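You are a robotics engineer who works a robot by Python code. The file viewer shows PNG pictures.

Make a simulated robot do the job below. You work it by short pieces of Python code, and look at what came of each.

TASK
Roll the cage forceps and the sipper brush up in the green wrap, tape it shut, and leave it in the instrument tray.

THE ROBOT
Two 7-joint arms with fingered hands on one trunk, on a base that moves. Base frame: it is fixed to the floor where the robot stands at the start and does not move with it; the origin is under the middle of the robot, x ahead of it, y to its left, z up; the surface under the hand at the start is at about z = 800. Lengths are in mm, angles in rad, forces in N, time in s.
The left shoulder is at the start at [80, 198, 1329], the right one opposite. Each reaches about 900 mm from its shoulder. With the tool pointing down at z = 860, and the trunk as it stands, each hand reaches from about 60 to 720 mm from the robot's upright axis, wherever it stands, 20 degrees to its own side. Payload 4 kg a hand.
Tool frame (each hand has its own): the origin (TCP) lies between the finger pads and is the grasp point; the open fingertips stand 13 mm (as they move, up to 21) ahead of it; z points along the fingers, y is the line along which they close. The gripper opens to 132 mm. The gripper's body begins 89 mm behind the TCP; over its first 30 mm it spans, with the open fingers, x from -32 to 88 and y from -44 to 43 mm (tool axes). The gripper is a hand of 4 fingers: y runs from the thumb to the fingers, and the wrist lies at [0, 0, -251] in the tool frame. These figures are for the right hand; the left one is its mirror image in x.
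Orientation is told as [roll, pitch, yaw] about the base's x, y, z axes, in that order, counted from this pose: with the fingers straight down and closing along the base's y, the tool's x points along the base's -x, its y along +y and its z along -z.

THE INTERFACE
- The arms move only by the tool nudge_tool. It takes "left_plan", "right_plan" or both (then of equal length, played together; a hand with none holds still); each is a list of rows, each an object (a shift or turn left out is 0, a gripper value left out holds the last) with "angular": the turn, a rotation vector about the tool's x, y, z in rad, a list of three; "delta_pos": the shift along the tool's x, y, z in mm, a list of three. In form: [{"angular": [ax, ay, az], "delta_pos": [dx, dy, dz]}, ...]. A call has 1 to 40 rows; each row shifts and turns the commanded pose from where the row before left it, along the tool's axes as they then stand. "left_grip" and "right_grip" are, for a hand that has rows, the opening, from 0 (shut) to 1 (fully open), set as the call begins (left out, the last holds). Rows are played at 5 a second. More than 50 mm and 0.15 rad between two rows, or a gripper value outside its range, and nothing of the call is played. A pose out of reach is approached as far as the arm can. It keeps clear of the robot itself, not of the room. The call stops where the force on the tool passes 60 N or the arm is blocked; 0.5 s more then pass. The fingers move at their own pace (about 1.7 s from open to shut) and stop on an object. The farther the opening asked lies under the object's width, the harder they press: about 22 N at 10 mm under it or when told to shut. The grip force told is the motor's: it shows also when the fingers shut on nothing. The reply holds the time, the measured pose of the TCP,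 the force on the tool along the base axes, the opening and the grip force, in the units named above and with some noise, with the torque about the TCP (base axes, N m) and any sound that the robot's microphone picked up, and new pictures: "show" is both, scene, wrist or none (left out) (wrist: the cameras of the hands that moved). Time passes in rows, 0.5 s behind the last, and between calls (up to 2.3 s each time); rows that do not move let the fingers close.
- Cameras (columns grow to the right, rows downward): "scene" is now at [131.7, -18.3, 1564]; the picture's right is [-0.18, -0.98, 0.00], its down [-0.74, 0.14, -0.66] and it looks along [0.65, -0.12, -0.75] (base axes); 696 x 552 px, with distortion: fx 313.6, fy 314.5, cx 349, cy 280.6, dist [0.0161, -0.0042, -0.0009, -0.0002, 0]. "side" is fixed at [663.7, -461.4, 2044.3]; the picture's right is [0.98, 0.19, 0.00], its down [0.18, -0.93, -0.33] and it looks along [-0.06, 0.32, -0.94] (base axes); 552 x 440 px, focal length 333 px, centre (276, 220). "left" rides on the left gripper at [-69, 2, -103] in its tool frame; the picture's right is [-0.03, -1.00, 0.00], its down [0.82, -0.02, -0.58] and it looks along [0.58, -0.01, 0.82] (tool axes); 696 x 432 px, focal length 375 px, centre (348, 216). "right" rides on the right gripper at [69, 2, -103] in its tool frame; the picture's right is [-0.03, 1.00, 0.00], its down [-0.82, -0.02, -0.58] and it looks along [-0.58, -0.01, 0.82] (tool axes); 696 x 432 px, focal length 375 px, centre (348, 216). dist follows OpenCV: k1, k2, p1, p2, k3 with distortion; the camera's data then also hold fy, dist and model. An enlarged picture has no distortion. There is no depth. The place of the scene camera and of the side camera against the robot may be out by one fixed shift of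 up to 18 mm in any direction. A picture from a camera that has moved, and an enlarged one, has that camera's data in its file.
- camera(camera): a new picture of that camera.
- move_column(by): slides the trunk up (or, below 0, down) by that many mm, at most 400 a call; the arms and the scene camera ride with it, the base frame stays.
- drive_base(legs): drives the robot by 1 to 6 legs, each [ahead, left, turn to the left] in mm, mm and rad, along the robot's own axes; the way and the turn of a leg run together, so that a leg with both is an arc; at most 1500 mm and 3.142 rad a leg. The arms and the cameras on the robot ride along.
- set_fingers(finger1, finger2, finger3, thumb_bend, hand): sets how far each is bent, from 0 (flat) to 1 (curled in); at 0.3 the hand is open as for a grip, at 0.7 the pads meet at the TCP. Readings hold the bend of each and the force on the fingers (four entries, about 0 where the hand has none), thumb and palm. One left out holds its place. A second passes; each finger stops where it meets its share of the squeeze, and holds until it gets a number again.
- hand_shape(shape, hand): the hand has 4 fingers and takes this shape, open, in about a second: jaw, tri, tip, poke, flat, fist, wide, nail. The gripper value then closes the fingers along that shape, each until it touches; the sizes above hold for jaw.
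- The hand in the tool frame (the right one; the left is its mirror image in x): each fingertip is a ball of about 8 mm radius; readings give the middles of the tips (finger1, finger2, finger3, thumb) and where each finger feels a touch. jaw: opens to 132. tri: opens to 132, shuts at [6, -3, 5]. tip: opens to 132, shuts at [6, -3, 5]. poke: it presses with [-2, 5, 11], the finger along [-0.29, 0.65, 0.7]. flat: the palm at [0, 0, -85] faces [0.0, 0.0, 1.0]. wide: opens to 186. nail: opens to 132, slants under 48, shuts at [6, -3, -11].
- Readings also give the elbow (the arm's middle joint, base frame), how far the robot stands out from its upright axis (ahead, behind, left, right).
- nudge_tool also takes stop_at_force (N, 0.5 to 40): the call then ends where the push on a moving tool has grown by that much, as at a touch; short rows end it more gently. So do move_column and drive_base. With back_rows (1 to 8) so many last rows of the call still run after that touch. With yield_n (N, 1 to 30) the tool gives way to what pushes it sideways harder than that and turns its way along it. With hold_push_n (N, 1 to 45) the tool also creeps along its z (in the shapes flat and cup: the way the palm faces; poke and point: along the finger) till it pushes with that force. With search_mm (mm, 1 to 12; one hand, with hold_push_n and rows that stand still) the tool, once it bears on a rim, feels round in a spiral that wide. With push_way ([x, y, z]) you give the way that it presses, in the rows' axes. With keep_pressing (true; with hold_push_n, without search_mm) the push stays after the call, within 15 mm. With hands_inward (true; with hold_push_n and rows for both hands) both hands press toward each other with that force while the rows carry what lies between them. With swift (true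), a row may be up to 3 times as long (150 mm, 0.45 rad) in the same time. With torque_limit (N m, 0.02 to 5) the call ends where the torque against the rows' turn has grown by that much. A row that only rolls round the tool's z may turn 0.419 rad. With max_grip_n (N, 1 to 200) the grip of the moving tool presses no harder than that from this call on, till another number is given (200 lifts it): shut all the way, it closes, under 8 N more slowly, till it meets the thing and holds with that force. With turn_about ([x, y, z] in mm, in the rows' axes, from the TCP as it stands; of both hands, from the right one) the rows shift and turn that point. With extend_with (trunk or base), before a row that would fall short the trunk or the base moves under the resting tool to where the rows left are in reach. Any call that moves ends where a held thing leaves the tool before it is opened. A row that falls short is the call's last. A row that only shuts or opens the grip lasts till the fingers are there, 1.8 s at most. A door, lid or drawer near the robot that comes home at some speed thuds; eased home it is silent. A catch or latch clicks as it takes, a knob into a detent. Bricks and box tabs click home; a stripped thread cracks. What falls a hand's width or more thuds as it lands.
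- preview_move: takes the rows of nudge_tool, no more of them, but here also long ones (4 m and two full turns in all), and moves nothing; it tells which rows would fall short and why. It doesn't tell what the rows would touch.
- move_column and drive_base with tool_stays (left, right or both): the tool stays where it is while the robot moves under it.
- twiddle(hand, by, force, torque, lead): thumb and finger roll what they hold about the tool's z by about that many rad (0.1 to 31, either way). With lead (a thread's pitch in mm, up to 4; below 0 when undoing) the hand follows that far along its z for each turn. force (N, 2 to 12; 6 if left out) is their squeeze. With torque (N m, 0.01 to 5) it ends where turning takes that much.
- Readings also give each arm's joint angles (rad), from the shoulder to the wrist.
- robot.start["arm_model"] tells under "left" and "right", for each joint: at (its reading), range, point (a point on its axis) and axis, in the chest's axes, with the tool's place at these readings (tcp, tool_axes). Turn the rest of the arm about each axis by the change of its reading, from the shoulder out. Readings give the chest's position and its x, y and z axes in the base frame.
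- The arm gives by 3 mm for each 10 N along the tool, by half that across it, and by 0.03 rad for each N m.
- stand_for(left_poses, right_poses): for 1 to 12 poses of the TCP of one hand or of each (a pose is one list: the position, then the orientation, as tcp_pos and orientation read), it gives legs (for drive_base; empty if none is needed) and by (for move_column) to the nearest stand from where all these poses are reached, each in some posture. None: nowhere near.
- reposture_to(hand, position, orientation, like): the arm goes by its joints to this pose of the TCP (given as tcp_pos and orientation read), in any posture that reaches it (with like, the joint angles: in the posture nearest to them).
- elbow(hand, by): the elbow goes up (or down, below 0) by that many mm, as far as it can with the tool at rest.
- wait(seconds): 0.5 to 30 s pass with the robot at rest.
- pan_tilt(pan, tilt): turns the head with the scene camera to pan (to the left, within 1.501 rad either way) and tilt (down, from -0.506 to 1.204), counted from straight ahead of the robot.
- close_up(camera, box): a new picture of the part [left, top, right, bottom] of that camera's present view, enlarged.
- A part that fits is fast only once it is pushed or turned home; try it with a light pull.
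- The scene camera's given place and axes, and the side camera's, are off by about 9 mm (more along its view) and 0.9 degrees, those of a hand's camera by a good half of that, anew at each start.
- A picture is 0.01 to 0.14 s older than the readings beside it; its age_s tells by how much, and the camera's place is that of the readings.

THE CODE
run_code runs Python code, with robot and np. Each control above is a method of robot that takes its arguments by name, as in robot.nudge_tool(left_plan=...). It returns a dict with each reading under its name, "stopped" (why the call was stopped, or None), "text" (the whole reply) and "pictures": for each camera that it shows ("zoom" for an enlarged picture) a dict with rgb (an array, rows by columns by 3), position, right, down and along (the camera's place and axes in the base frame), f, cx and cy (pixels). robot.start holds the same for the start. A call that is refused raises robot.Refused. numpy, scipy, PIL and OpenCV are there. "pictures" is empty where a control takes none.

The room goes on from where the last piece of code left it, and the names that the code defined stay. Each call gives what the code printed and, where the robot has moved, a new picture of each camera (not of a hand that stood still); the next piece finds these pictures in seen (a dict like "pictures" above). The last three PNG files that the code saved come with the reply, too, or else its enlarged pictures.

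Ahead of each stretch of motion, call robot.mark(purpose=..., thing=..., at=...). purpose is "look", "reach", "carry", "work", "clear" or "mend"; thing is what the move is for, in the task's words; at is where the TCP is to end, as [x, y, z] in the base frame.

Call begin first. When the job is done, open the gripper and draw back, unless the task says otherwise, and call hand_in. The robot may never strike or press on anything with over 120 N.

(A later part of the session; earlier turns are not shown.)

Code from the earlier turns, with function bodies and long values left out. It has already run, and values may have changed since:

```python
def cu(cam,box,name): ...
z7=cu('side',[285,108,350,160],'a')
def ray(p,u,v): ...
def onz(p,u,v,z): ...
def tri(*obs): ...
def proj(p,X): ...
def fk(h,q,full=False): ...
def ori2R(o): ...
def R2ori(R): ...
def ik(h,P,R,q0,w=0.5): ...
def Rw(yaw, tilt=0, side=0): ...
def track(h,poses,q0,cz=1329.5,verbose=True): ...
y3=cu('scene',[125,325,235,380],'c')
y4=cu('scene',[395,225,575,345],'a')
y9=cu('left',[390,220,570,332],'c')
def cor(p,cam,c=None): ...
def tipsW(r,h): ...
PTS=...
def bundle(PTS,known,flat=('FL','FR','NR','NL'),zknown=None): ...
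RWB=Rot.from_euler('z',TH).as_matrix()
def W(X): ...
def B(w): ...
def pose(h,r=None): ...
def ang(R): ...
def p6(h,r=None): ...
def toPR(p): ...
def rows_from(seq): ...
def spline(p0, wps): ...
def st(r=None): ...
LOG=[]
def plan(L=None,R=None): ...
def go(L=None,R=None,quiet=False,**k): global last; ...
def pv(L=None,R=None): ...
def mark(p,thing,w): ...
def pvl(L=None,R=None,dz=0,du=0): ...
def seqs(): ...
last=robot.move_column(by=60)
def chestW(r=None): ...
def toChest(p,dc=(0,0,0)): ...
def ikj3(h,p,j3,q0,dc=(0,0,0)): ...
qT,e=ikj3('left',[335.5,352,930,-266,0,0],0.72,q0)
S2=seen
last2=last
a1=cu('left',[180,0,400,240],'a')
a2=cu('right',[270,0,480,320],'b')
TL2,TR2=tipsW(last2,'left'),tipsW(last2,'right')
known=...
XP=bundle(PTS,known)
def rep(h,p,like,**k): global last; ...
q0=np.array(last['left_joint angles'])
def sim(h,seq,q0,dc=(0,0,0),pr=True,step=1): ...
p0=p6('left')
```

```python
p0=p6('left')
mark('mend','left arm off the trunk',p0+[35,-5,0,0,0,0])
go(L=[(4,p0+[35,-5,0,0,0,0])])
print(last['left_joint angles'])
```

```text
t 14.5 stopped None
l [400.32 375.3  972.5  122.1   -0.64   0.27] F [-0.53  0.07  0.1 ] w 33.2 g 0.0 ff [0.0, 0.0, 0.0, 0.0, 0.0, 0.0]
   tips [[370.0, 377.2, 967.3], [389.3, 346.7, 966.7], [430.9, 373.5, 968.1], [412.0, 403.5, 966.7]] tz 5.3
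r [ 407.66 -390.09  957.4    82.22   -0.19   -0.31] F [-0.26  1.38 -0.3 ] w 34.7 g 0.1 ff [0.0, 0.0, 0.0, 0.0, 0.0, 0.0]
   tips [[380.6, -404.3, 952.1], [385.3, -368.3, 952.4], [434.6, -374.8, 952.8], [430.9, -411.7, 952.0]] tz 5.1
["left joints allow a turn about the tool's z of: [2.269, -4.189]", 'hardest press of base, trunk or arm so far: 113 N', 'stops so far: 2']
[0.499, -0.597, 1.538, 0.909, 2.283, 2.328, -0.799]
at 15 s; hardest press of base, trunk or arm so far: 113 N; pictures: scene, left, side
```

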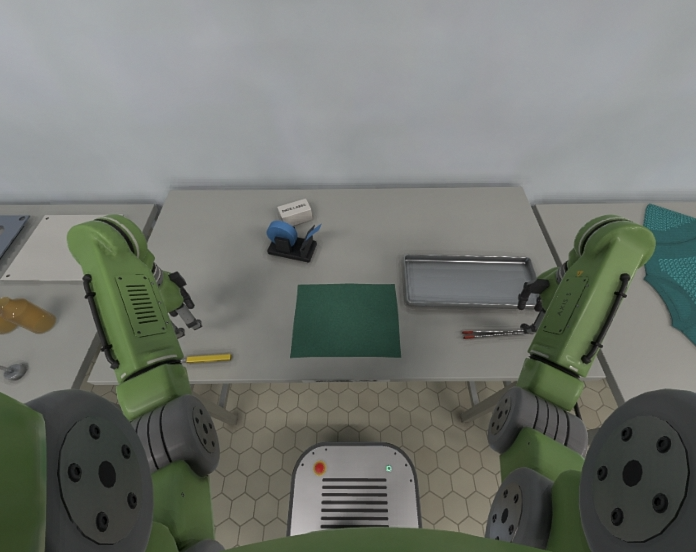

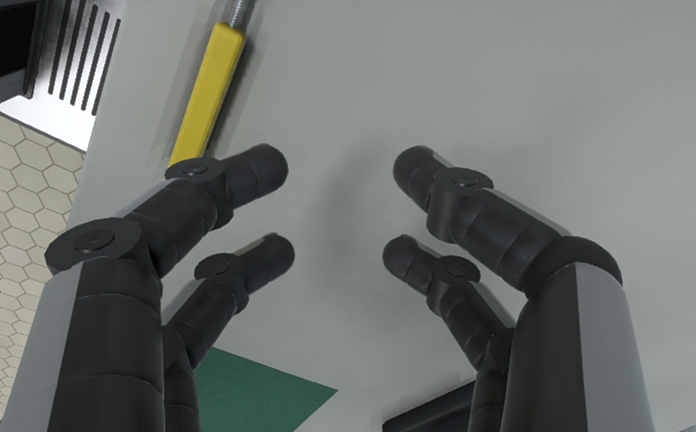

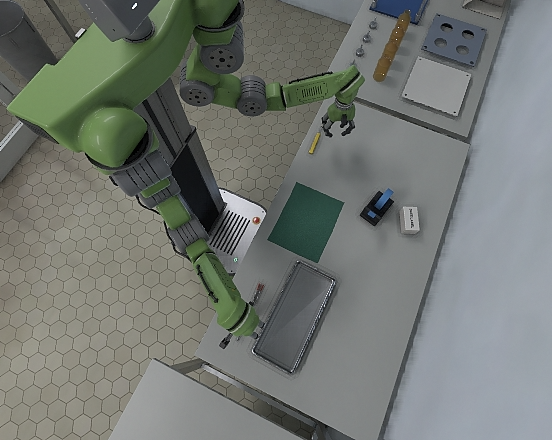

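```python
q0=np.array(last['left_joint angles'])
qT,e=ikj3('left',[335.7,355,925,93.6,0,0],0.66,q0);print(qT,e,fk('left',qT,True)[2][2])
mark('reach','sipper brush',[335.7,355,925])
rep('left',[335.7,355,925,93.6,0,0],qT)
print(fk('left',np.array(last['left_joint angles']),True)[2][2],last['chest position'])
```

```text
[ 0.53 -0.39  0.66  1.75  1.96  2.73 -1.64] 1.9320493049228009e-13 [  20.76  165.4  -155.  ]
t 16.4 stopped stopped (right hand): the arm was blocked; the commanded pose is now the measured one
l [358.88 364.97 935.1  101.99   0.16   0.2 ] F [0.4  0.83 0.2 ] w 33.2 g 0.1 ff [0.0, 0.1, 0.1, 0.0, 0.0, 0.0]
   tips [[331.0, 377.2, 930.3], [338.6, 342.0, 929.6], [386.9, 352.7, 930.3], [379.4, 387.5, 929.0]] tz 5.3
r [ 407.59 -390.62  957.2    82.11   -0.07   -0.3 ] F [-0.54  0.48 -0.1 ] w 34.7 g 0.1 ff [0.0, 0.0, 0.1, 0.0, 0.0, 0.1]
   tips [[380.5, -404.8, 951.9], [385.3, -368.8, 952.3], [434.5, -375.4, 952.6], [430.8, -412.2, 951.7]] tz 5.1
['the left upper arm leant on something, up to 96 N', 'hardest press of base, trunk or arm so far: 113 N', 'stops so far: 3', 'stopped (right hand): the arm was blocked; the commanded pose is now the measured one']
[0.525, -0.77, 1.494, 1.049, 2.354, 2.211, -1.101]
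[ -24.98  139.3  -120.56] [247.0, 55.9, 1382.9]
at 16 s; hardest press of base, trunk or arm so far: 113 N; pictures: scene, left, side
```

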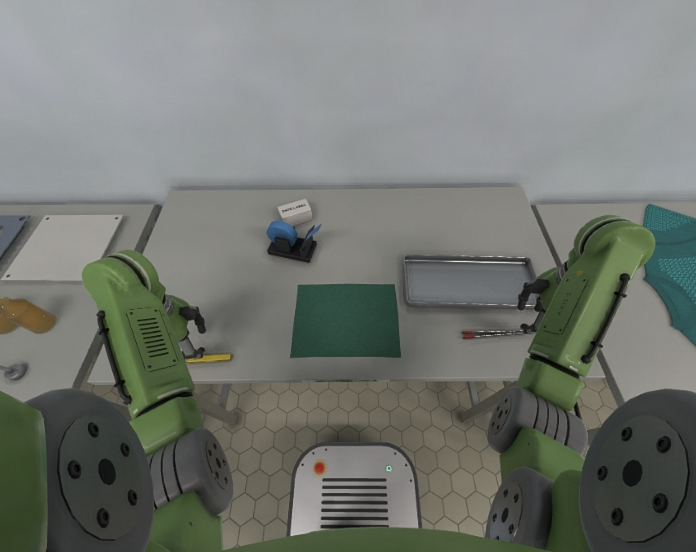

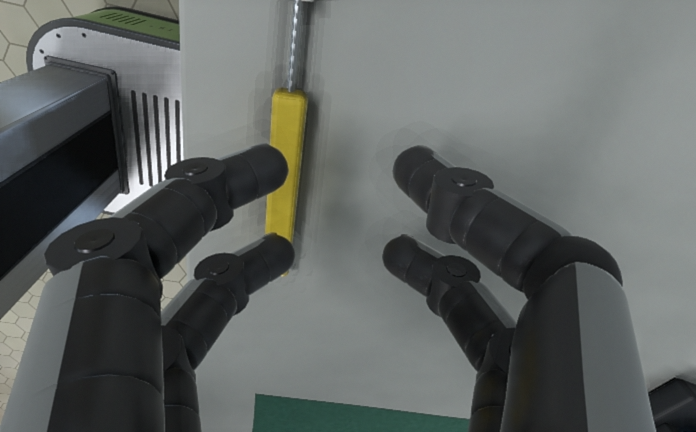

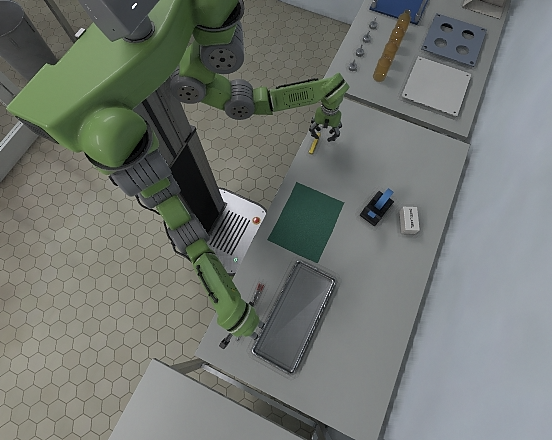

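```python
p0=p6('left')
mark('mend','left arm off the trunk',p0+[40,-5,0,0,0,0])
LW=[(4,p0+[40,-5,0,-4,0,0])]
r=robot.preview_move(**plan(LW));print(r['text'].split('\n')[0])
if 'every row is in reach' in r['text']:
    go(L=LW);print(last['left_joint angles'])
    q0=np.array(last['left_joint angles']);print(fk('left',q0,True)[2][2:4])
    for j3 in [1.2,1.0,0.8,0.6,0.4]:
        q,e=ikj3('left',p6('left'),j3,q0);pts=fk('left',q,True)[2];print(j3,q,round(e,1),pts[2].round(0),pts[3].round(0))
```

```text
every row is in reach
t 18.4 stopped None
l [399.84 360.91 935.6   98.15  -0.29   0.39] F [0.41 0.   0.  ] w 33.2 g 0.0 ff [0.0, 0.1, 0.0, 0.0, 0.0, 0.0]
   tips [[372.9, 375.0, 930.7], [378.1, 339.3, 929.8], [427.0, 346.8, 930.9], [421.9, 382.0, 929.8]] tz 5.3
r [ 407.96 -390.42  957.2    82.11   -0.07   -0.3 ] F [-0.2   0.36  0.2 ] w 34.7 g 0.0 ff [0.0, 0.1, 0.1, 0.1, 0.0, 0.0]
   tips [[380.9, -404.6, 951.9], [385.7, -368.6, 952.3], [434.9, -375.2, 952.6], [431.1, -412.0, 951.7]] tz 5.1
["left joints allow a turn about the tool's z of: [1.92, -4.538]", 'the left upper arm leant on something, up to 46 N', 'hardest press of base, trunk or arm so far: 113 N', 'stops so far: 3']
[0.459, -0.602, 1.443, 0.946, 2.344, 2.229, -1.114]
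[array([  -9.02,  155.75, -138.37]), array([ 124.98,  221.86, -223.09])]
1.2 [ 0.46 -0.48  1.2   1.15  2.24  2.38 -1.21] 0.0 [   7.  164. -149.] [ 131.  225. -251.]
1.0 [ 0.46 -0.38  1.    1.32  2.15  2.51 -1.31] 0.0 [  21.  171. -156.] [ 135.  227. -271.]
0.8 [ 0.46 -0.27  0.8   1.47  2.04  2.64 -1.42] 0.0 [  36.  178. -162.] [ 140.  229. -288.]
0.6 [ 0.46 -0.17  0.6   1.61  1.91  2.79 -1.54] 0.0 [  51.  186. -165.] [ 144.  231. -302.]
0.4 [ 0.46 -0.12  0.5   1.68  1.87  2.83 -1.59] 1.9 [  59.  189. -167.] [ 145.  231. -309.]
at 18 s; hardest press of base, trunk or arm so far: 113 N; pictures: scene, left, side
```

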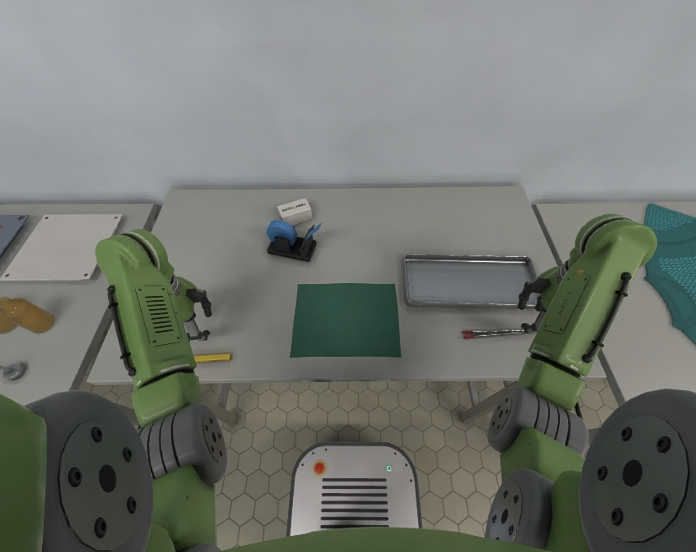

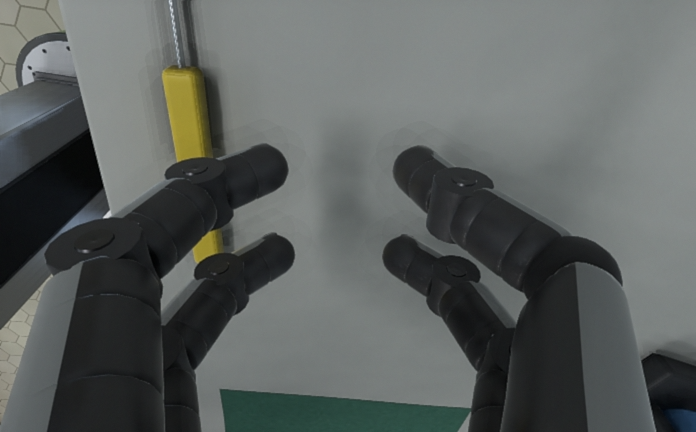

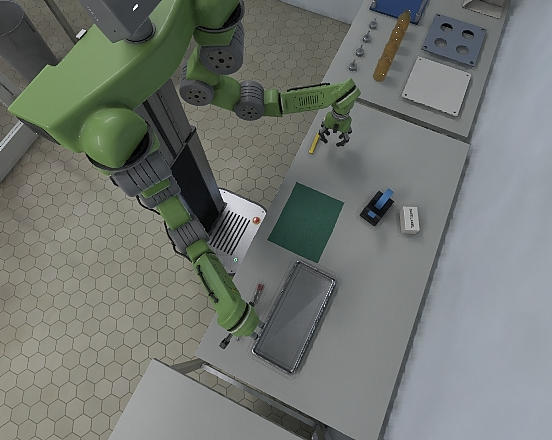

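```python
mark('mend','left elbow clear of the trunk',p6('left'))
last=robot.elbow(hand='left',by=-75);st()
q0=np.array(last['left_joint angles']);print(q0,fk('left',q0,True)[2][2:4])
LW=[(6,[335.7,355,915,93.6,0,0]),(4,[335.7,355,896,93.6,0,0])]
sim('left',spline(p6('left'),LW),q0,step=2)
r=robot.preview_move(**plan(LW));print(r['text'].split('\n')[0])
```

```text
t 19.6 stopped None
l [399.72 360.98 935.5   98.15  -0.29   0.39] F [-0.21 -0.78  0.6 ] w 33.2 g 0.1 ff [0.0, 0.0, 0.0, 0.0, 0.0, 0.1]
   tips [[372.8, 375.0, 930.6], [378.0, 339.4, 929.7], [426.9, 346.9, 930.8], [421.8, 382.1, 929.7]] tz 5.3
r [ 407.86 -390.45  957.2    82.11   -0.07   -0.3 ] F [-0.35 -1.02  1.  ] w 34.7 g 0.1 ff [0.1, 0.1, 0.0, 0.1, 0.0, 0.1]
   tips [[380.8, -404.6, 951.9], [385.6, -368.6, 952.3], [434.8, -375.2, 952.6], [431.0, -412.1, 951.7]] tz 5.1
['hardest press of base, trunk or arm so far: 113 N', 'stops so far: 3']
[ 0.46 -0.6   1.44  0.95  2.34  2.23 -1.11] [array([  -9.02,  155.75, -138.37]), array([ 124.98,  221.86, -223.09])]
0 [400. 361. 936.  98.  -0.   0.] [ 0.46 -0.59  1.43  0.94  2.35  2.22 -1.11] 0.0 J3 [  -7.  157. -140.] J4 [ 128.  223. -224.]
2 [368. 358. 930.  96.  -0.   0.] [ 0.49 -0.73  1.46  1.03  2.36  2.2  -1.17] 0.0 J3 [ -22.  145. -125.] J4 [ 101.  211. -225.]
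4 [345. 356. 923.  94.  -0.   0.] [ 0.52 -0.82  1.47  1.1   2.38  2.18 -1.21] 0.0 J3 [ -31.  137. -114.] J4 [  82.  201. -226.]
6 [336. 355. 915.  94.   0.   0.] [ 0.53 -0.85  1.45  1.13  2.39  2.15 -1.22] 0.0 J3 [ -33.  134. -111.] J4 [  75.  197. -228.]
8 [336. 355. 906.  94.   0.   0.] [ 0.53 -0.84  1.43  1.12  2.41  2.12 -1.2 ] 0.0 J3 [ -31.  134. -112.] J4 [  75.  197. -232.]
10 [336. 355. 896.  94.   0.   0.] [ 0.53 -0.82  1.4   1.12  2.43  2.09 -1.18] 0.0 J3 [ -30.  135. -114.] J4 [  75.  197. -235.]
every row is in reach
at 20 s; hardest press of base, trunk or arm so far: 113 N; pictures: scene, side
```

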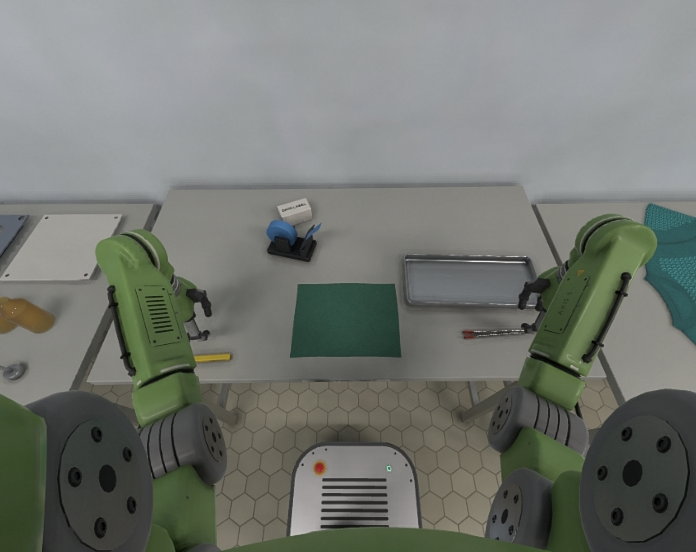

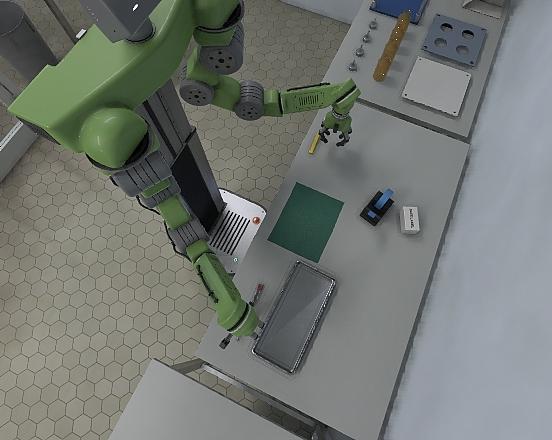

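```python
print(last['text'])
for dc in [(-60,0,0),(-80,0,0),(-100,0,0),(-60,60,0),(-80,40,0)]:
    print(dc)
    o=sim('left',[p6('left')+np.r_[dc,0,0,0]]+spline(p6('left')+np.r_[dc,0,0,0],[(6,[335.7,355,915,93.6,0,0]),(4,[335.7,355,896,93.6,0,0]),(4,[340,340,930,93.6,0,0]),(10,[473,0,930,90,0,0])]),q0,dc=dc,pr=False)
    J=np.array([x[2][2] for x in o]);print(' left J3 min y',J[J[:,1].argmin()],'min j2',min(x[0][1] for x in o),o[-1][0])
```

```text
t: 19.6
left_tcp_pos: [728.1, 302.0, 935.5]
left_orientation: [-0.006, -0.006, 1.457]
left_ft_force: [-0.4, -0.7, 0.6]
left_moment: [0.0, 0.0, 0.0]
left_gripper_width: 33.2
left_grip_force: 0.1
left_shape: jaw
left_bend: [0.6, 0.6, 0.6, 0.6]
left_finger forces: [0.0, 0.0, 0.0, 0.0, 0.0, 0.1]
left_fingertips: [[-17.7, 24.7, 4.9], [18.3, 24.6, 5.5], [17.8, -24.9, 4.7], [-17.7, -24.8, 6.1]]
left_joint angles: [0.459, -0.602, 1.443, 0.946, 2.344, 2.229, -1.114]
left_elbow: [425.8, 238.0, 1157.0]
right_tcp_pos: [545.7, -427.0, 957.2]
right_orientation: [-0.002, 0.005, 1.177]
right_ft_force: [-0.6, -0.9, 1.0]
right_moment: [0.0, -0.02, -0.02]
right_gripper_width: 34.7
right_grip_force: 0.1
right_shape: jaw
right_bend: [0.6, 0.6, 0.6, 0.59]
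right_finger forces: [0.1, 0.1, 0.0, 0.1, 0.0, 0.1]
right_fingertips: [[17.7, 24.9, 5.3], [-18.6, 25.1, 4.8], [-18.8, -24.6, 4.6], [18.2, -25.9, 5.6]]
right_joint angles: [0.529, -0.204, 0.848, 1.396, 1.93, 2.766, -1.6]
right_elbow: [340.3, -222.8, 1106.3]
trunk travel left (down, up): [-793.0, 47.0]
robot x, y, heading: [243.4, 54.7, -0.256]
stands out: [479.0, 275.0, 453.0, 487.0]
chest position: [247.4, 55.8, 1381.4]
chest axes: [[0.9677, -0.2521, -0.0015], [0.2521, 0.9677, 0.0002], [0.0014, -0.0005, 1.0]]
head pan, tilt: [0.0, 0.998]
hardest press of base, trunk or arm so far: 113 N
stops so far: 3
(-60, 0, 0)
 left J3 min y [  -8.6   156.8  -138.94] min j2 -0.6191182682686196 [-0.41  0.17  0.93  0.62  2.41  2.13 -0.33]
(-80, 0, 0)
 left J3 min y [  -7.03  157.04 -139.95] min j2 -0.585100641508536 [-0.39  0.27  0.85  0.57  2.43  2.09 -0.32]
(-100, 0, 0)
 left J3 min y [  -7.03  157.04 -139.95] min j2 -0.585100641508536 [-0.38  0.39  0.76  0.51  2.46  2.04 -0.31]
(-60, 60, 0)
 left J3 min y [  -7.03  157.04 -139.95] min j2 -0.7011266868140036 [-0.51  0.33  0.8   0.56  2.44  2.08 -0.19]
(-80, 40, 0)
 left J3 min y [  -7.03  157.04 -139.95] min j2 -0.5864855499524397 [-0.46  0.38  0.76  0.53  2.45  2.05 -0.23]
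at 20 s; hardest press of base, trunk or arm so far: 113 N; pictures: none, as the robot has not moved
```

```python
mark('mend','sipper brush',p6('left')+[-75,0,0,0,0,0])
last=robot.drive_base(legs=[[-75,0,0]]);st();print(chestW()[0],last['left_joint angles'])
LW=[(3,[335.7,355,915,93.6,0,0]),(3,[335.7,355,902,93.6,0,0])]
RW=[(4,[395,-355,925,92,0,0]),(2,[399.4,-352,905,92.8,0,0])]
sim('left',spline(p6('left'),LW),last['left_joint angles'],step=3);sim('right',spline(p6('right'),RW),last['right_joint angles'],step=3);
```

```text
t 21.3 stopped None
l [321.3  361.23 937.2   98.2   -0.47   0.36] F [ 0.29  0.49 -0.5 ] w 33.2 g 0.1 ff [0.1, 0.0, 0.0, 0.1, 0.1, 0.0]
   tips [[294.4, 375.3, 932.2], [299.6, 339.6, 931.4], [348.5, 347.2, 932.6], [343.4, 382.3, 931.4]] tz 5.3
r [ 331.34 -389.18  957.8    82.11   -0.26   -0.21] F [ 0.05 -0.19  0.6 ] w 34.7 g 0.1 ff [0.0, 0.0, 0.0, 0.0, 0.0, 0.0]
   tips [[304.3, -403.3, 952.4], [309.1, -367.3, 952.8], [358.3, -374.0, 953.3], [354.5, -410.8, 952.4]] tz 5.1
['hardest press of base, trunk or arm so far: 113 N', 'stops so far: 3']
[ -82.22    2.15 1379.8 ] [0.459, -0.604, 1.443, 0.948, 2.344, 2.229, -1.114]
0 [321. 361. 937.  98.  -0.   0.] [ 0.46 -0.59  1.44  0.94  2.34  2.23 -1.11] 0.0 J3 [  -8.  157. -139.] J4 [ 127.  223. -223.]
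3 [336. 355. 915.  94.   0.   0.] [ 0.43 -0.51  1.36  0.89  2.38  2.16 -1.12] 0.0 J3 [   1.  164. -146.] J4 [ 138.  226. -230.]
6 [336. 355. 902.  94.   0.   0.] [ 0.43 -0.5   1.32  0.89  2.41  2.12 -1.09] 0.0 J3 [   3.  165. -147.] J4 [ 138.  226. -235.]
0 [ 331. -389.  958.   82.   -0.   -0.] [ 0.52 -0.19  0.84  1.39  1.93  2.76 -1.59] 0.0 J3 [  49. -181. -165.] J4 [ 162. -246. -277.]
3 [ 388. -359.  934.   91.   -0.   -0.] [ 0.4   0.01  0.63  1.33  2.08  2.59 -1.47] 0.0 J3 [  78. -198. -167.] J4 [ 197. -248. -280.]
6 [ 399. -352.  905.   93.    0.    0.] [ 0.37  0.07  0.51  1.32  2.2   2.44 -1.36] 0.0 J3 [  87. -201. -167.] J4 [ 201. -245. -288.]
at 21 s; hardest press of base, trunk or arm so far: 113 N; pictures: scene, right, left, side
```

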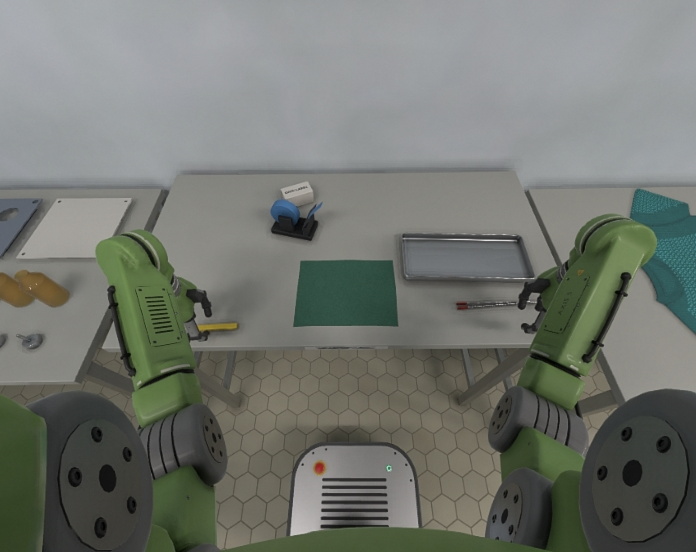

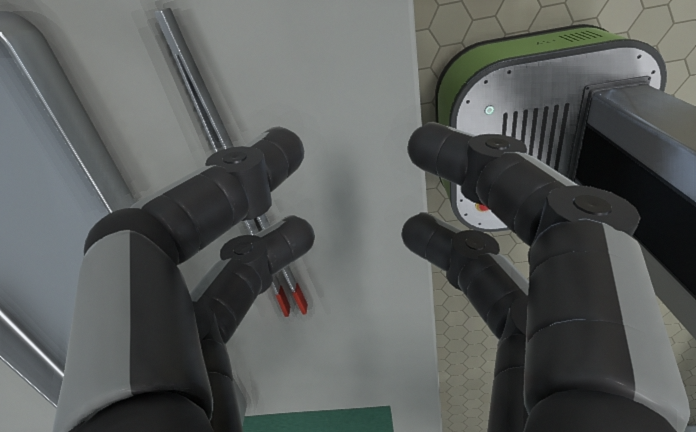

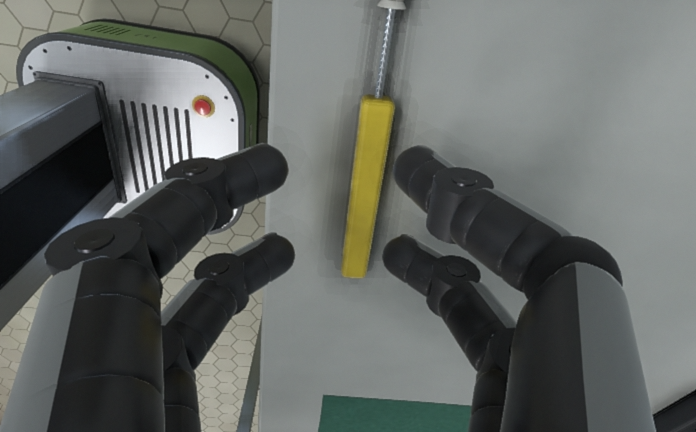

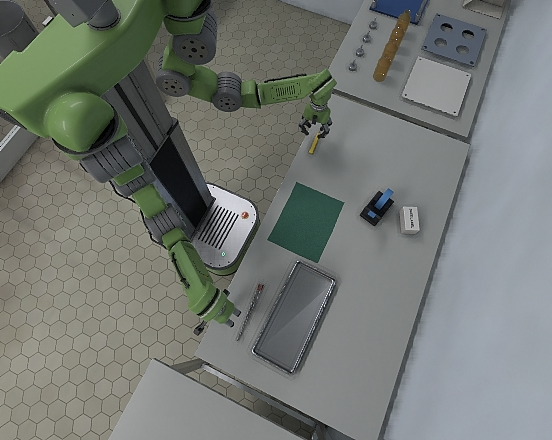

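```python
S3=seen
cl,cr=cor(S3['left'],'left'),cor(S3['right'],'right')
print('handle',W(onz(cl,377,99,894)),W(onz(cl,354,277,894)))
print('forceps',W(onz(cr,165,10,892)),W(onz(cr,288,316,891)),W(onz(cr,305,313,891)))
print('wrap',W(onz(cl,323,395,884)),W(onz(cr,391,406,884)))
cy4=cor(y4,'scene')
for uv in [(66,296),(628,311),(560,119),(50,109)]: print('tray',W(onz(cy4,*uv,905)))
def safe(L=None,R=None,verbose=False):
    ok=True
    for h,w,sg in (('left',L,1),('right',R,-1)):
        if w is None: continue
        o=sim(h,spline(p6(h),w),last[h+'_joint angles'],pr=verbose,step=4)
        J3=np.array([x[2][2] for x in o]);J4=np.array([x[2][3] for x in o]);J5=np.array([x[2][4] for x in o])
        m=min((J3[:,1]*sg).min()-150,(J4[:,1]*sg).min()-150 if J4[:,0].min()<170 else 99)
        e=max(x[1] for x in o)
        print(h,'J3y %.0f J4 minx %.0f miny %.0f err %.1f'%((J3[:,1]*sg).min(),J4[:,0].min(),(J4[:,1]*sg).min(),e),'end q',o[-1][0])
        ok&=(m>0 and e<1.5)
    t=robot.preview_move(**plan(L,R))['text']
    if 'fall short' in t: print(t);ok=False
    return ok
LW=[(3,[335.7,355,915,93.6,0,0]),(3,[335.7,355,903,93.6,0,0])]
RW=[(4,[395,-355,925,92,0,0]),(2,[399.4,-352,904,92.8,0,0])]
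print(safe(LW,RW))
```

```text
handle [332.25 393.63 894.  ] [339.98 297.66 894.  ]
forceps [ 401.87 -453.57  892.  ] [ 402.81 -253.73  891.  ] [ 389.77 -255.03  891.  ]
wrap [340.13 160.13 884.  ] [342.53 -99.97 884.  ]
tray [ 477.26 -130.65  905.  ]
tray [ 466.06 -464.29  905.  ]
tray [ 612.98 -471.11  905.  ]
tray [ 623.09 -135.17  905.  ]
left J3y 157 J4 minx 127 miny 223 err 0.0 end q [ 0.43 -0.5   1.33  0.89  2.41  2.13 -1.1 ]
right J3y 181 J4 minx 162 miny 245 err 0.0 end q [ 0.37  0.07  0.51  1.32  2.2   2.43 -1.35]
True
at 21 s; hardest press of base, trunk or arm so far: 113 N; pictures: scene, side
```

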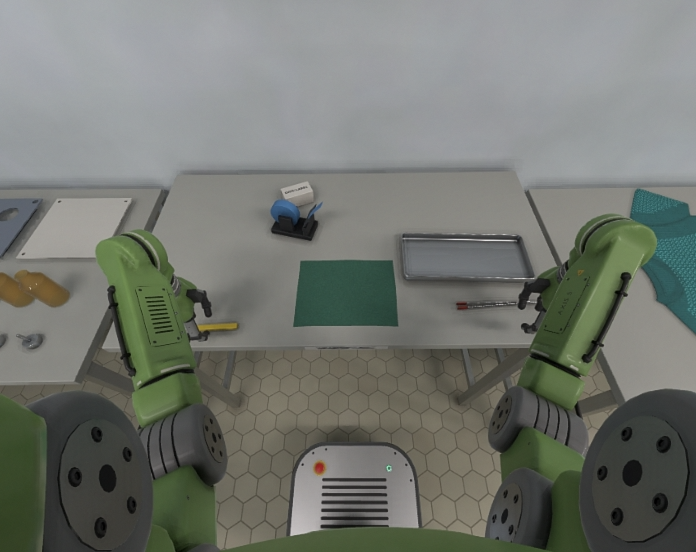

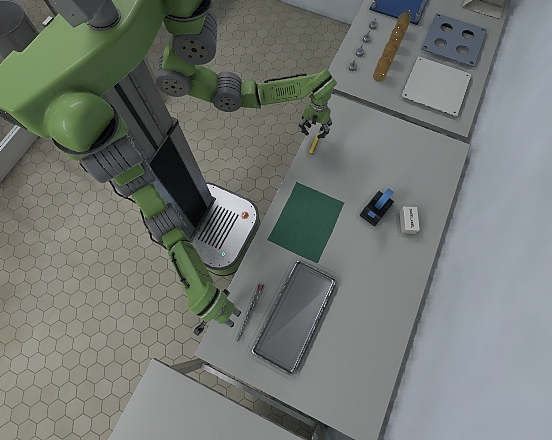

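```python
mark('reach','sipper brush and cage forceps',[335.7,355,897])
LW=[(3,[335.5,355,915,94,0,0]),(3,[335.5,355,904,94,0,0])]
RW=[(4,[395,-355,925,92,0,0]),(2,[399.2,-352,904,92.3,0,0])]
go(LW,RW)
def rel(h,dp,n):
    p=p6(h);return [(1,p+np.array(dp,float)*(i+1)/n) for i in range(n)]
go(rel('left',[0,0,-14,0,0,0],7),rel('right',[0,0,-14,0,0,0],7),stop_at_force=2.5)
```

```text
t 23.5 stopped None
l [339.3  354.47 904.5   94.02   0.22  -0.07] F [0.07 0.12 0.5 ] w 33.2 g 0.0 ff [0.0, 0.0, 0.0, 0.1, 0.1, 0.1]
   tips [[313.4, 370.4, 899.7], [316.0, 334.5, 899.1], [365.4, 338.5, 899.7], [362.8, 373.9, 898.3]] tz 5.3
r [ 401.28 -352.68  903.9    92.24    0.39   -0.3 ] F [0.07 0.12 0.7 ] w 34.7 g 0.1 ff [0.0, 0.0, 0.0, 0.1, 0.0, 0.1]
   tips [[377.1, -371.4, 898.9], [375.4, -335.1, 899.2], [425.1, -333.0, 899.0], [427.8, -369.9, 898.2]] tz 5.1
["left joints allow a turn about the tool's z of: [1.92, -4.363]", "right joints allow a turn about the tool's z of: [4.363, -1.745]", 'hardest press of base, trunk or arm so far: 113 N', 'stops so far: 3']
t 25.4 stopped stopped in row 7 (left hand): the force on the tool changed by as much as was asked; the commanded pose now lies on the row's line, as far along as the tool got
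l [339.05 355.02 894.3   94.02   0.22  -0.07] F [-1.18 -0.62  0.3 ] w 33.5 g 0.1 ff [0.1, 0.0, 0.1, 0.1, 0.1, 0.1]
   tips [[313.2, 370.9, 889.5], [315.8, 335.0, 888.9], [365.1, 339.0, 889.5], [362.5, 374.4, 888.1]] tz 5.3
r [ 401.48 -352.63  894.9    92.24    0.45   -0.3 ] F [-0.26 -0.17  0.6 ] w 34.8 g 0.0 ff [0.0, 0.0, 0.2, 0.0, 0.0, 0.0]
   tips [[377.2, -371.3, 889.9], [375.6, -335.1, 890.2], [425.3, -332.9, 890.0], [428.0, -369.8, 889.2]] tz 5.1
["left joints allow a turn about the tool's z of: [1.92, -4.363]", "right joints allow a turn about the tool's z of: [4.363, -1.745]", 'hardest press of base, trunk or arm so far: 113 N', 'stops so far: 3', "stopped in row 7 (left hand): the force on the tool changed by as much as was asked; the commanded pose now lies on the row's line, as far along as the tool got"]
at 25 s; hardest press of base, trunk or arm so far: 113 N; pictures: scene, right, left, side
```

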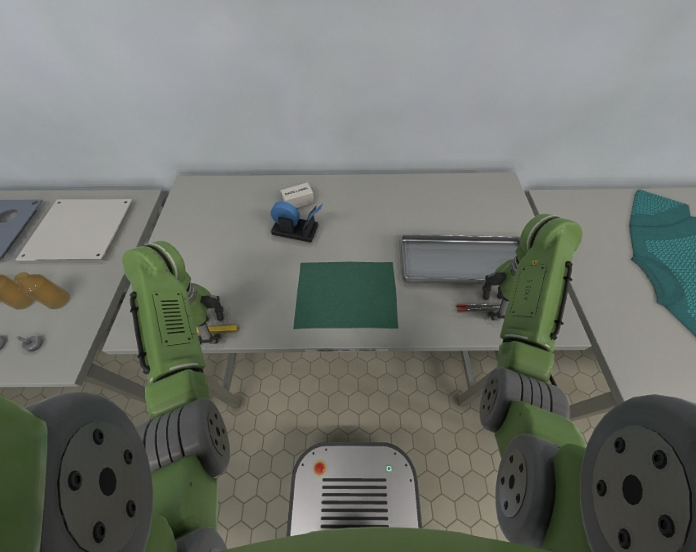

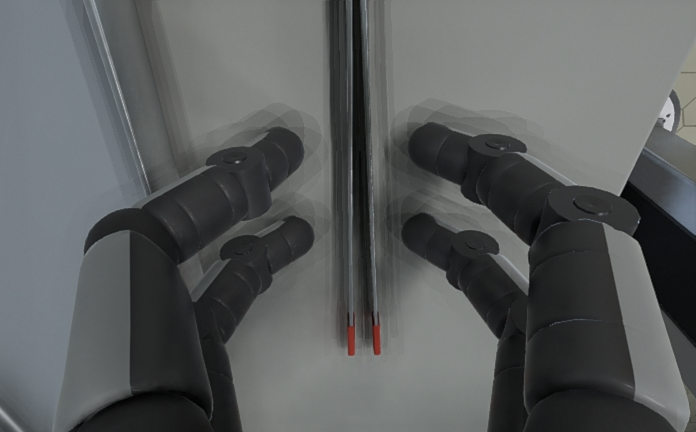

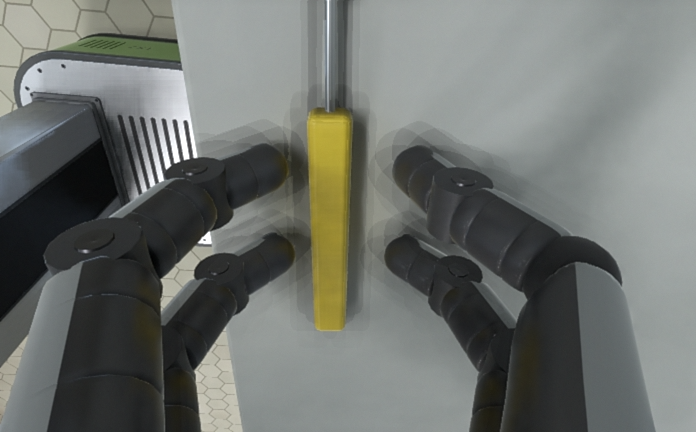

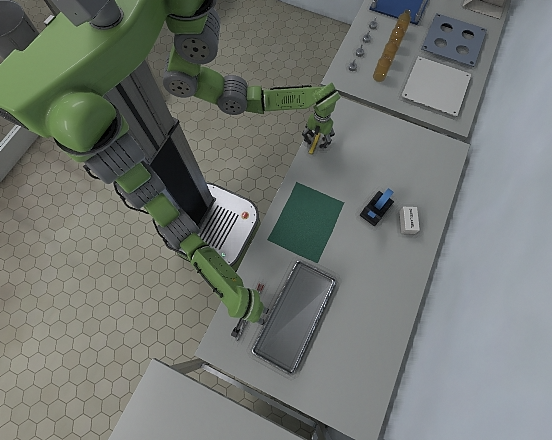

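```python
pl,pr=p6('left'),p6('right')
go([(1,pl+[-3,0,0.6,0,0,0]),(2,pl+[-3,0,0.6,0,0,0])],[(1,pr+[0,0,-0.3,0,0,0]),(2,pr+[0,0,-0.3,0,0,0])],left_grip=0,right_grip=0,max_grip_n=10)
if min(last['left_gripper_width'],last['right_gripper_width'])>4:
    mark('carry','sipper brush and cage forceps',[455,-10,925])
    pl,pr=p6('left'),p6('right')
    go([(3,pl+[0,0,30,0,0,0])],[(3,pr+[0,0,45,0,0,0])])
```

```text
t 27.1 stopped None
l [336.05 354.24 895.3   94.02   0.22  -0.07] F [ 0.03 -0.1   0.2 ] w 8.7 g 9.2 ff [9.7, 8.9, 8.2, 0.1, 10.4, 0.1]
   tips [[321.0, 371.6, 890.5], [323.9, 335.1, 890.1], [350.5, 337.1, 890.6], [345.6, 372.7, 889.8]] tz 5.1
r [ 400.41 -352.91  893.7    92.24    0.45   -0.3 ] F [-0.29 -0.08  0.2 ] w 8.9 g 10.3 ff [8.6, 9.1, 10.6, 0.0, 8.1, 0.0]
   tips [[392.5, -371.2, 889.2], [389.4, -335.4, 888.4], [411.6, -334.6, 888.3], [413.6, -371.1, 888.3]] tz 5.2
["left joints allow a turn about the tool's z of: [1.92, -4.363]", "right joints allow a turn about the tool's z of: [4.363, -1.745]", 'hardest press of base, trunk or arm so far: 113 N', 'stops so far: 3']
t 28.7 stopped None
l [336.85 354.76 924.7   94.02   0.22  -0.19] F [-1.43  0.35 -0.6 ] w 8.7 g 9.8 ff [9.5, 9.1, 8.4, 0.0, 10.3, 0.0]
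   tips [[321.8, 372.1, 919.9], [324.7, 335.6, 919.5], [351.3, 337.6, 920.0], [346.4, 373.3, 919.2]] tz 5.1
r [ 401.09 -353.15  939.3    92.3     0.28   -0.24] F [ 0.22 -0.05 -0.4 ] w 9.2 g 10.3 ff [8.6, 9.2, 9.4, 0.0, 8.2, 0.0]
   tips [[393.2, -371.4, 934.7], [390.1, -335.6, 934.0], [412.2, -334.8, 934.0], [414.5, -370.8, 934.5]] tz 5.0
["left joints allow a turn about the tool's z of: [1.92, -4.538]", "right joints allow a turn about the tool's z of: [4.712, -1.745]", 'hardest press of base, trunk or arm so far: 113 N', 'stops so far: 3']
at 29 s; hardest press of base, trunk or arm so far: 113 N; pictures: scene, right, left, side
```

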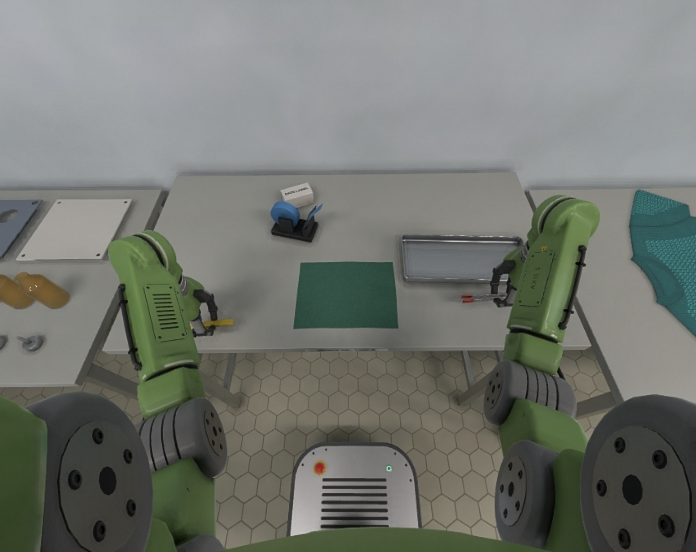

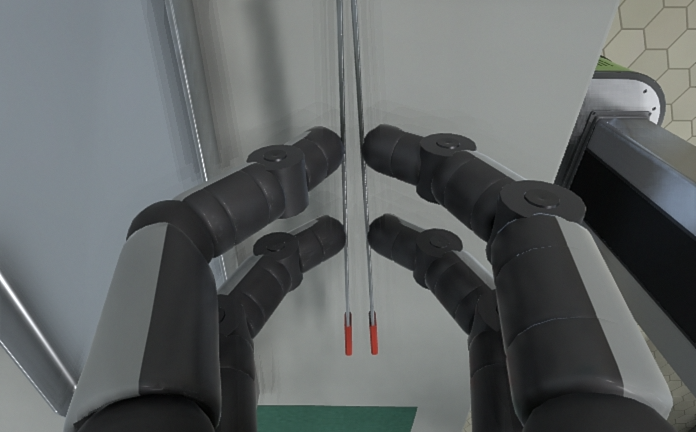

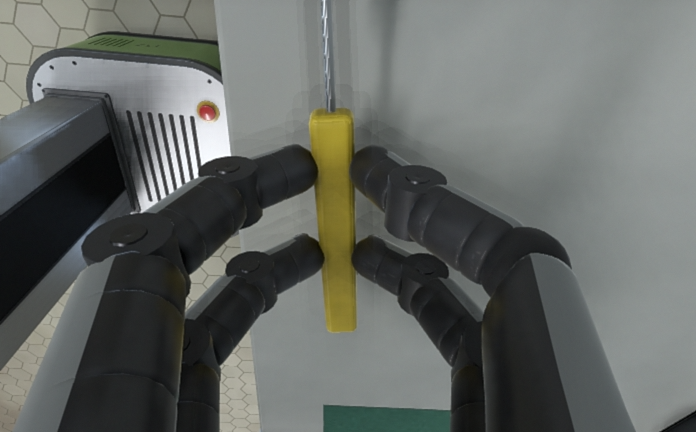

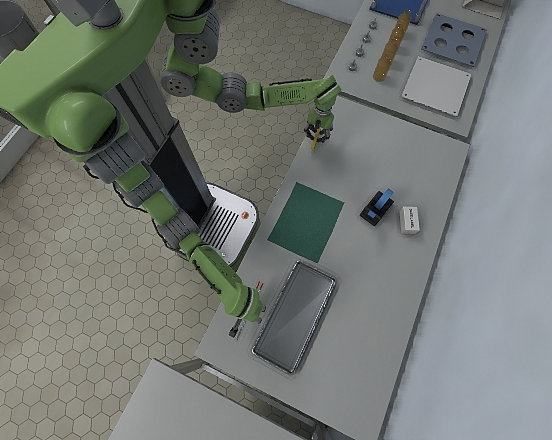

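```python
def rng(h,v,u,dc,q0):
    seq=spline(p6(h)+np.r_[dc,0,0,0],[(8,[u,v,897,90,0,0])])
    q=sim(h,seq,q0,dc=dc,pr=False)[-1][0];res=[]
    sg=1 if h=='left' else -1
    for s in (1,-1):
        o=sim(h,[[u,v,897,90,s*t,0] for t in range(0,66,5)],q,dc=dc,pr=False)
        k=[i for i,x in enumerate(o) if x[1]<1][-1] if s>0 else 10
        x=o[k];res.append((s*5*k,round(x[1],1),x[0][:4].round(2).tolist(),(x[2][2]*[1,sg,1]).round(0).tolist(),(x[2][3]*[1,sg,1]).round(0).tolist(),(x[2][4]*[1,sg,1]).round(0).tolist()))
    return res
for dc in [(0,0,0),(40,0,0),(80,25,0),(80,25,-50),(40,25,-50)]:
    print('dc',dc)
    for u in [470,380]:
        for h,v in (('left',97),('right',-43)):
            r=rng(h,v,u,dc,last[h+'_joint angles']);print(' ',h[0],u,'fwd',r[0][0],'back',r[1])
```

```text
dc (0, 0, 0)
  l 470 fwd 25 back (-50, np.float64(0.0), [-0.36, -0.53, 0.77, 1.35], [-3.0, 227.0, -145.0], [68.0, 201.0, -299.0], [160.0, 167.0, -332.0])
  r 470 fwd 20 back (-50, np.float64(0.0), [-0.5, -0.16, 0.15, 1.71], [53.0, 210.0, -165.0], [85.0, 193.0, -334.0], [174.0, 144.0, -356.0])
  l 380 fwd 45 back (-50, np.float64(0.0), [-0.5, -0.81, 0.79, 1.57], [-31.0, 257.0, -116.0], [-2.0, 241.0, -284.0], [83.0, 194.0, -322.0])
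  r 380 fwd 40 back (-50, np.float64(0.0), [-0.68, -0.38, 0.14, 1.93], [28.0, 236.0, -156.0], [25.0, 239.0, -328.0], [104.0, 175.0, -352.0])
dc (40, 0, 0)
  l 470 fwd 30 back (-50, np.float64(0.0), [-0.41, -0.66, 0.79, 1.45], [-19.0, 239.0, -132.0], [35.0, 216.0, -294.0], [125.0, 177.0, -329.0])
  r 470 fwd 30 back (-50, np.float64(0.0), [-0.57, -0.26, 0.15, 1.81], [40.0, 220.0, -162.0], [55.0, 211.0, -333.0], [141.0, 156.0, -355.0])
  l 380 fwd 50 back (-50, np.float64(0.0), [-0.61, -0.92, 0.77, 1.66], [-33.0, 274.0, -102.0], [-23.0, 268.0, -274.0], [55.0, 213.0, -315.0])
  r 380 fwd 50 back (-50, np.float64(0.0), [-0.8, -0.46, 0.12, 2.0], [24.0, 250.0, -150.0], [10.0, 266.0, -321.0], [80.0, 194.0, -347.0])
dc (80, 25, 0)
  l 470 fwd 40 back (-50, np.float64(0.0), [-0.58, -0.74, 0.8, 1.51], [-19.0, 260.0, -124.0], [19.0, 235.0, -289.0], [101.0, 182.0, -326.0])
  r 470 fwd 40 back (-50, np.float64(0.0), [-0.57, -0.4, 0.14, 1.94], [22.0, 232.0, -155.0], [16.0, 236.0, -326.0], [101.0, 182.0, -351.0])
  l 380 fwd 60 back (-50, np.float64(0.0), [-0.87, -0.96, 0.77, 1.68], [-12.0, 303.0, -97.0], [-9.0, 300.0, -268.0], [52.0, 228.0, -312.0])
  r 380 fwd 60 back (-50, np.float64(0.0), [-0.87, -0.58, 0.09, 2.11], [16.0, 268.0, -140.0], [-14.0, 304.0, -305.0], [50.0, 228.0, -336.0])
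dc (80, 25, -50)
  l 470 fwd 45 back (-50, np.float64(0.0), [-0.58, -0.8, 0.88, 1.62], [-25.0, 263.0, -117.0], [17.0, 237.0, -282.0], [102.0, 181.0, -304.0])
  r 470 fwd 45 back (-50, np.float64(0.0), [-0.57, -0.4, 0.18, 2.07], [21.0, 233.0, -154.0], [19.0, 234.0, -326.0], [106.0, 178.0, -334.0])
  l 380 fwd 35 back (-50, np.float64(0.0), [-0.87, -1.01, 0.82, 1.82], [-16.0, 307.0, -89.0], [-13.0, 304.0, -261.0], [52.0, 228.0, -290.0])
  r 380 fwd 35 back (-50, np.float64(0.0), [-0.87, -0.61, 0.15, 2.24], [13.0, 271.0, -137.0], [-14.0, 304.0, -303.0], [53.0, 225.0, -319.0])
dc (40, 25, -50)
  l 470 fwd 35 back (-50, np.float64(0.0), [-0.5, -0.68, 0.88, 1.52], [-16.0, 248.0, -131.0], [45.0, 215.0, -288.0], [134.0, 167.0, -309.0])
  r 470 fwd 35 back (-50, np.float64(0.0), [-0.49, -0.31, 0.19, 1.97], [32.0, 221.0, -160.0], [47.0, 213.0, -331.0], [139.0, 164.0, -337.0])
  l 380 fwd 35 back (-50, np.float64(0.0), [-0.72, -0.93, 0.85, 1.74], [-25.0, 286.0, -101.0], [-7.0, 271.0, -271.0], [69.0, 205.0, -297.0])
  r 380 fwd 35 back (-50, np.float64(0.0), [-0.71, -0.52, 0.14, 2.19], [13.0, 251.0, -146.0], [-7.0, 269.0, -315.0], [71.0, 202.0, -327.0])
at 29 s; hardest press of base, trunk or arm so far: 113 N; pictures: none, as the robot has not moved
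```

```python
S4=seen
cl,cr=cor(S4['left'],'left'),cor(S4['right'],'right')
pl,pr=p6('left'),p6('right')
a,b=W(onz(cl,331,112,pl[2]-3.5)),W(onz(cl,342,330,pl[2]-3.5));print(a,b,np.degrees(np.arctan2(b[0]-a[0],a[1]-b[1])),pl)
a,b=W(onz(cr,361.5,354,pr[2]-3.5)),W(onz(cr,347.5,0,pr[2]-3.5));print(a,b,np.degrees(np.arctan2(b[0]-a[0],a[1]-b[1])),pr)
print(W(onz(cl,323,405,882)),W(onz(cr,417,407,882)))
LW=[(8,[400,300,935,92,0,0]),(8,[455,250,935,89,0,0])]
RW=[(7,[425,-150,940,91,0,0]),(6,[462,22,925,90,0,0]),(3,[464,30,904,90,0,0])]
mark('carry','cage forceps',[464,30,896])
if safe(LW,RW): go(LW,RW)
```

```text
[330.55 395.37 921.2 ] [341.91 297.36 921.2 ] 6.611532808734048 [336.85 354.76 924.7   94.02   0.22  -0.19]
[ 395.29 -256.89  935.8 ] [ 404.01 -414.6   935.8 ] 3.1625985463049475 [ 401.09 -353.15  939.3    92.3     0.28   -0.24]
[339.13 155.79 882.  ] [339.64 -97.38 882.  ]
left J3y 162 J4 minx 136 miny 214 err 0.0 end q [ 0.11 -0.08  1.16  0.65  2.39  2.16 -0.88]
right J3y 164 J4 minx 196 miny 106 err 0.0 end q [-0.45  0.47  0.22  1.09  2.35  2.22 -0.34]
t 33.0 stopped None
l [453.58 250.   935.5   89.04  -0.23   0.05] F [-0.55 -0.66 -0.5 ] w 8.6 g 10.2 ff [9.5, 9.1, 8.3, 0.1, 10.3, 0.0]
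   tips [[440.1, 268.6, 930.7], [439.9, 232.0, 930.1], [466.5, 231.7, 930.8], [464.7, 267.6, 930.2]] tz 5.1
r [463.81  28.47 905.7   90.36  -0.11   0.17] F [ 0.15 -0.58  0.7 ] w 9.3 g 9.4 ff [8.3, 9.1, 9.2, 0.1, 8.1, 0.0]
   tips [[455.3, 10.5, 900.9], [453.4, 46.4, 900.4], [475.6, 46.5, 900.6], [476.6, 10.4, 900.9]] tz 5.0
["left joints allow a turn about the tool's z of: [2.269, -4.189]", "right joints allow a turn about the tool's z of: [3.316, -2.793]", 'hardest press of base, trunk or arm so far: 113 N', 'stops so far: 3']
at 33 s; hardest press of base, trunk or arm so far: 113 N; pictures: scene, right, left, side
```

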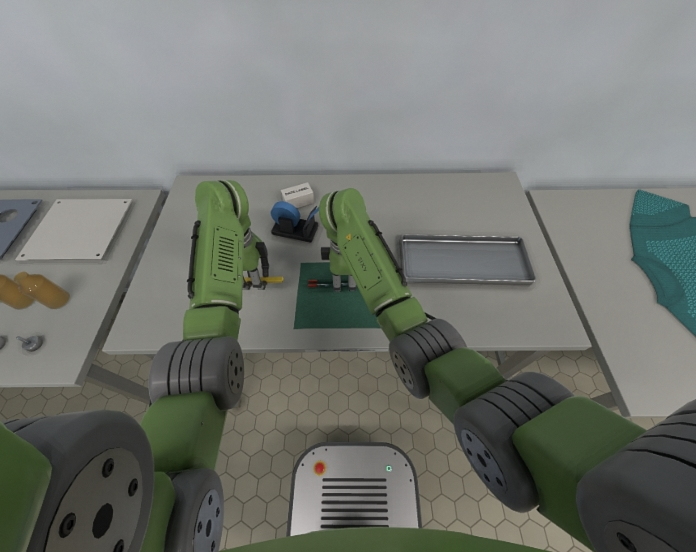

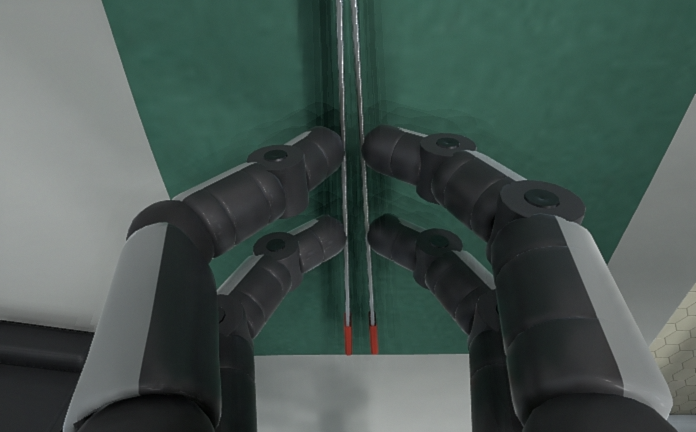

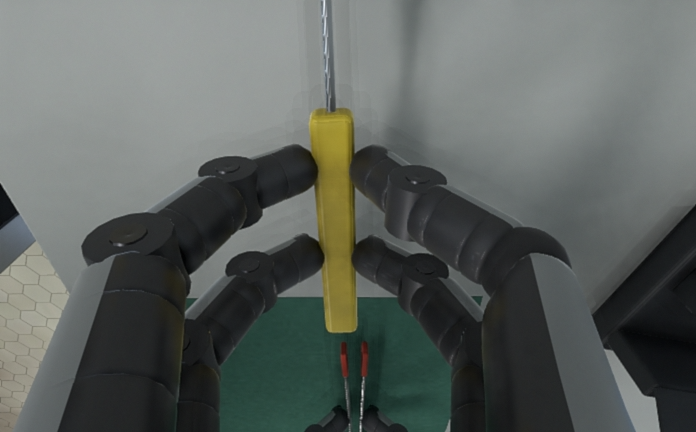

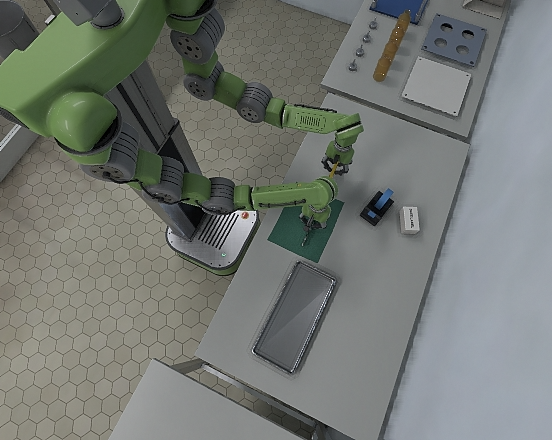

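```python
S5=seen;cr=cor(S5['right'],'right');cl=cor(S5['left'],'left')
for uv in [(102,0),(170,198),(696,95),(612,262),(300,354),(440,354)]: print(uv,W(onz(cr,*uv,882)))
print(W(onz(cl,190,297,882)),W(onz(cl,482,296,882)))
go(R=rel('right',[0,0,-14,0,0,0],7),stop_at_force=2.0)
```

```text
(102, 0) [540.15 -31.3  882.  ]
(170, 198) [541.77  41.72 882.  ]
(696, 95) [343.45   2.38 882.  ]
(612, 262) [341.02  82.86 882.  ]
(300, 354) [498.15 155.81 882.  ]
(440, 354) [413.96 157.3  882.  ]
[363.43 157.8  882.  ] [538.63 157.23 882.  ]
t 35.1 stopped stopped in row 7 (right hand): the force on the tool changed by as much as was asked; the commanded pose now lies on the row's line, as far along as the tool got
l [453.68 250.02 935.4   89.04  -0.23   0.05] F [ 0.8  -0.31 -0.5 ] w 8.6 g 9.9 ff [9.4, 9.1, 8.4, 0.0, 10.4, 0.0]
   tips [[440.2, 268.7, 930.6], [440.0, 232.1, 930.0], [466.6, 231.7, 930.7], [464.8, 267.6, 930.1]] tz 5.1
r [463.44  30.65 894.1   90.35  -0.11   0.23] F [-0.53 -0.35  0.1 ] w 9.3 g 9.9 ff [8.6, 9.4, 9.6, 0.1, 8.3, 0.0]
   tips [[455.0, 12.7, 889.3], [453.0, 48.6, 888.9], [475.2, 48.6, 889.0], [476.3, 12.5, 889.3]] tz 5.0
["right joints allow a turn about the tool's z of: [3.316, -2.793]", 'hardest press of base, trunk or arm so far: 113 N', 'stops so far: 3', "stopped in row 7 (right hand): the force on the tool changed by as much as was asked; the commanded pose now lies on the row's line, as far along as the tool got"]
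at 35 s; hardest press of base, trunk or arm so far: 113 N; pictures: scene, right, side
```

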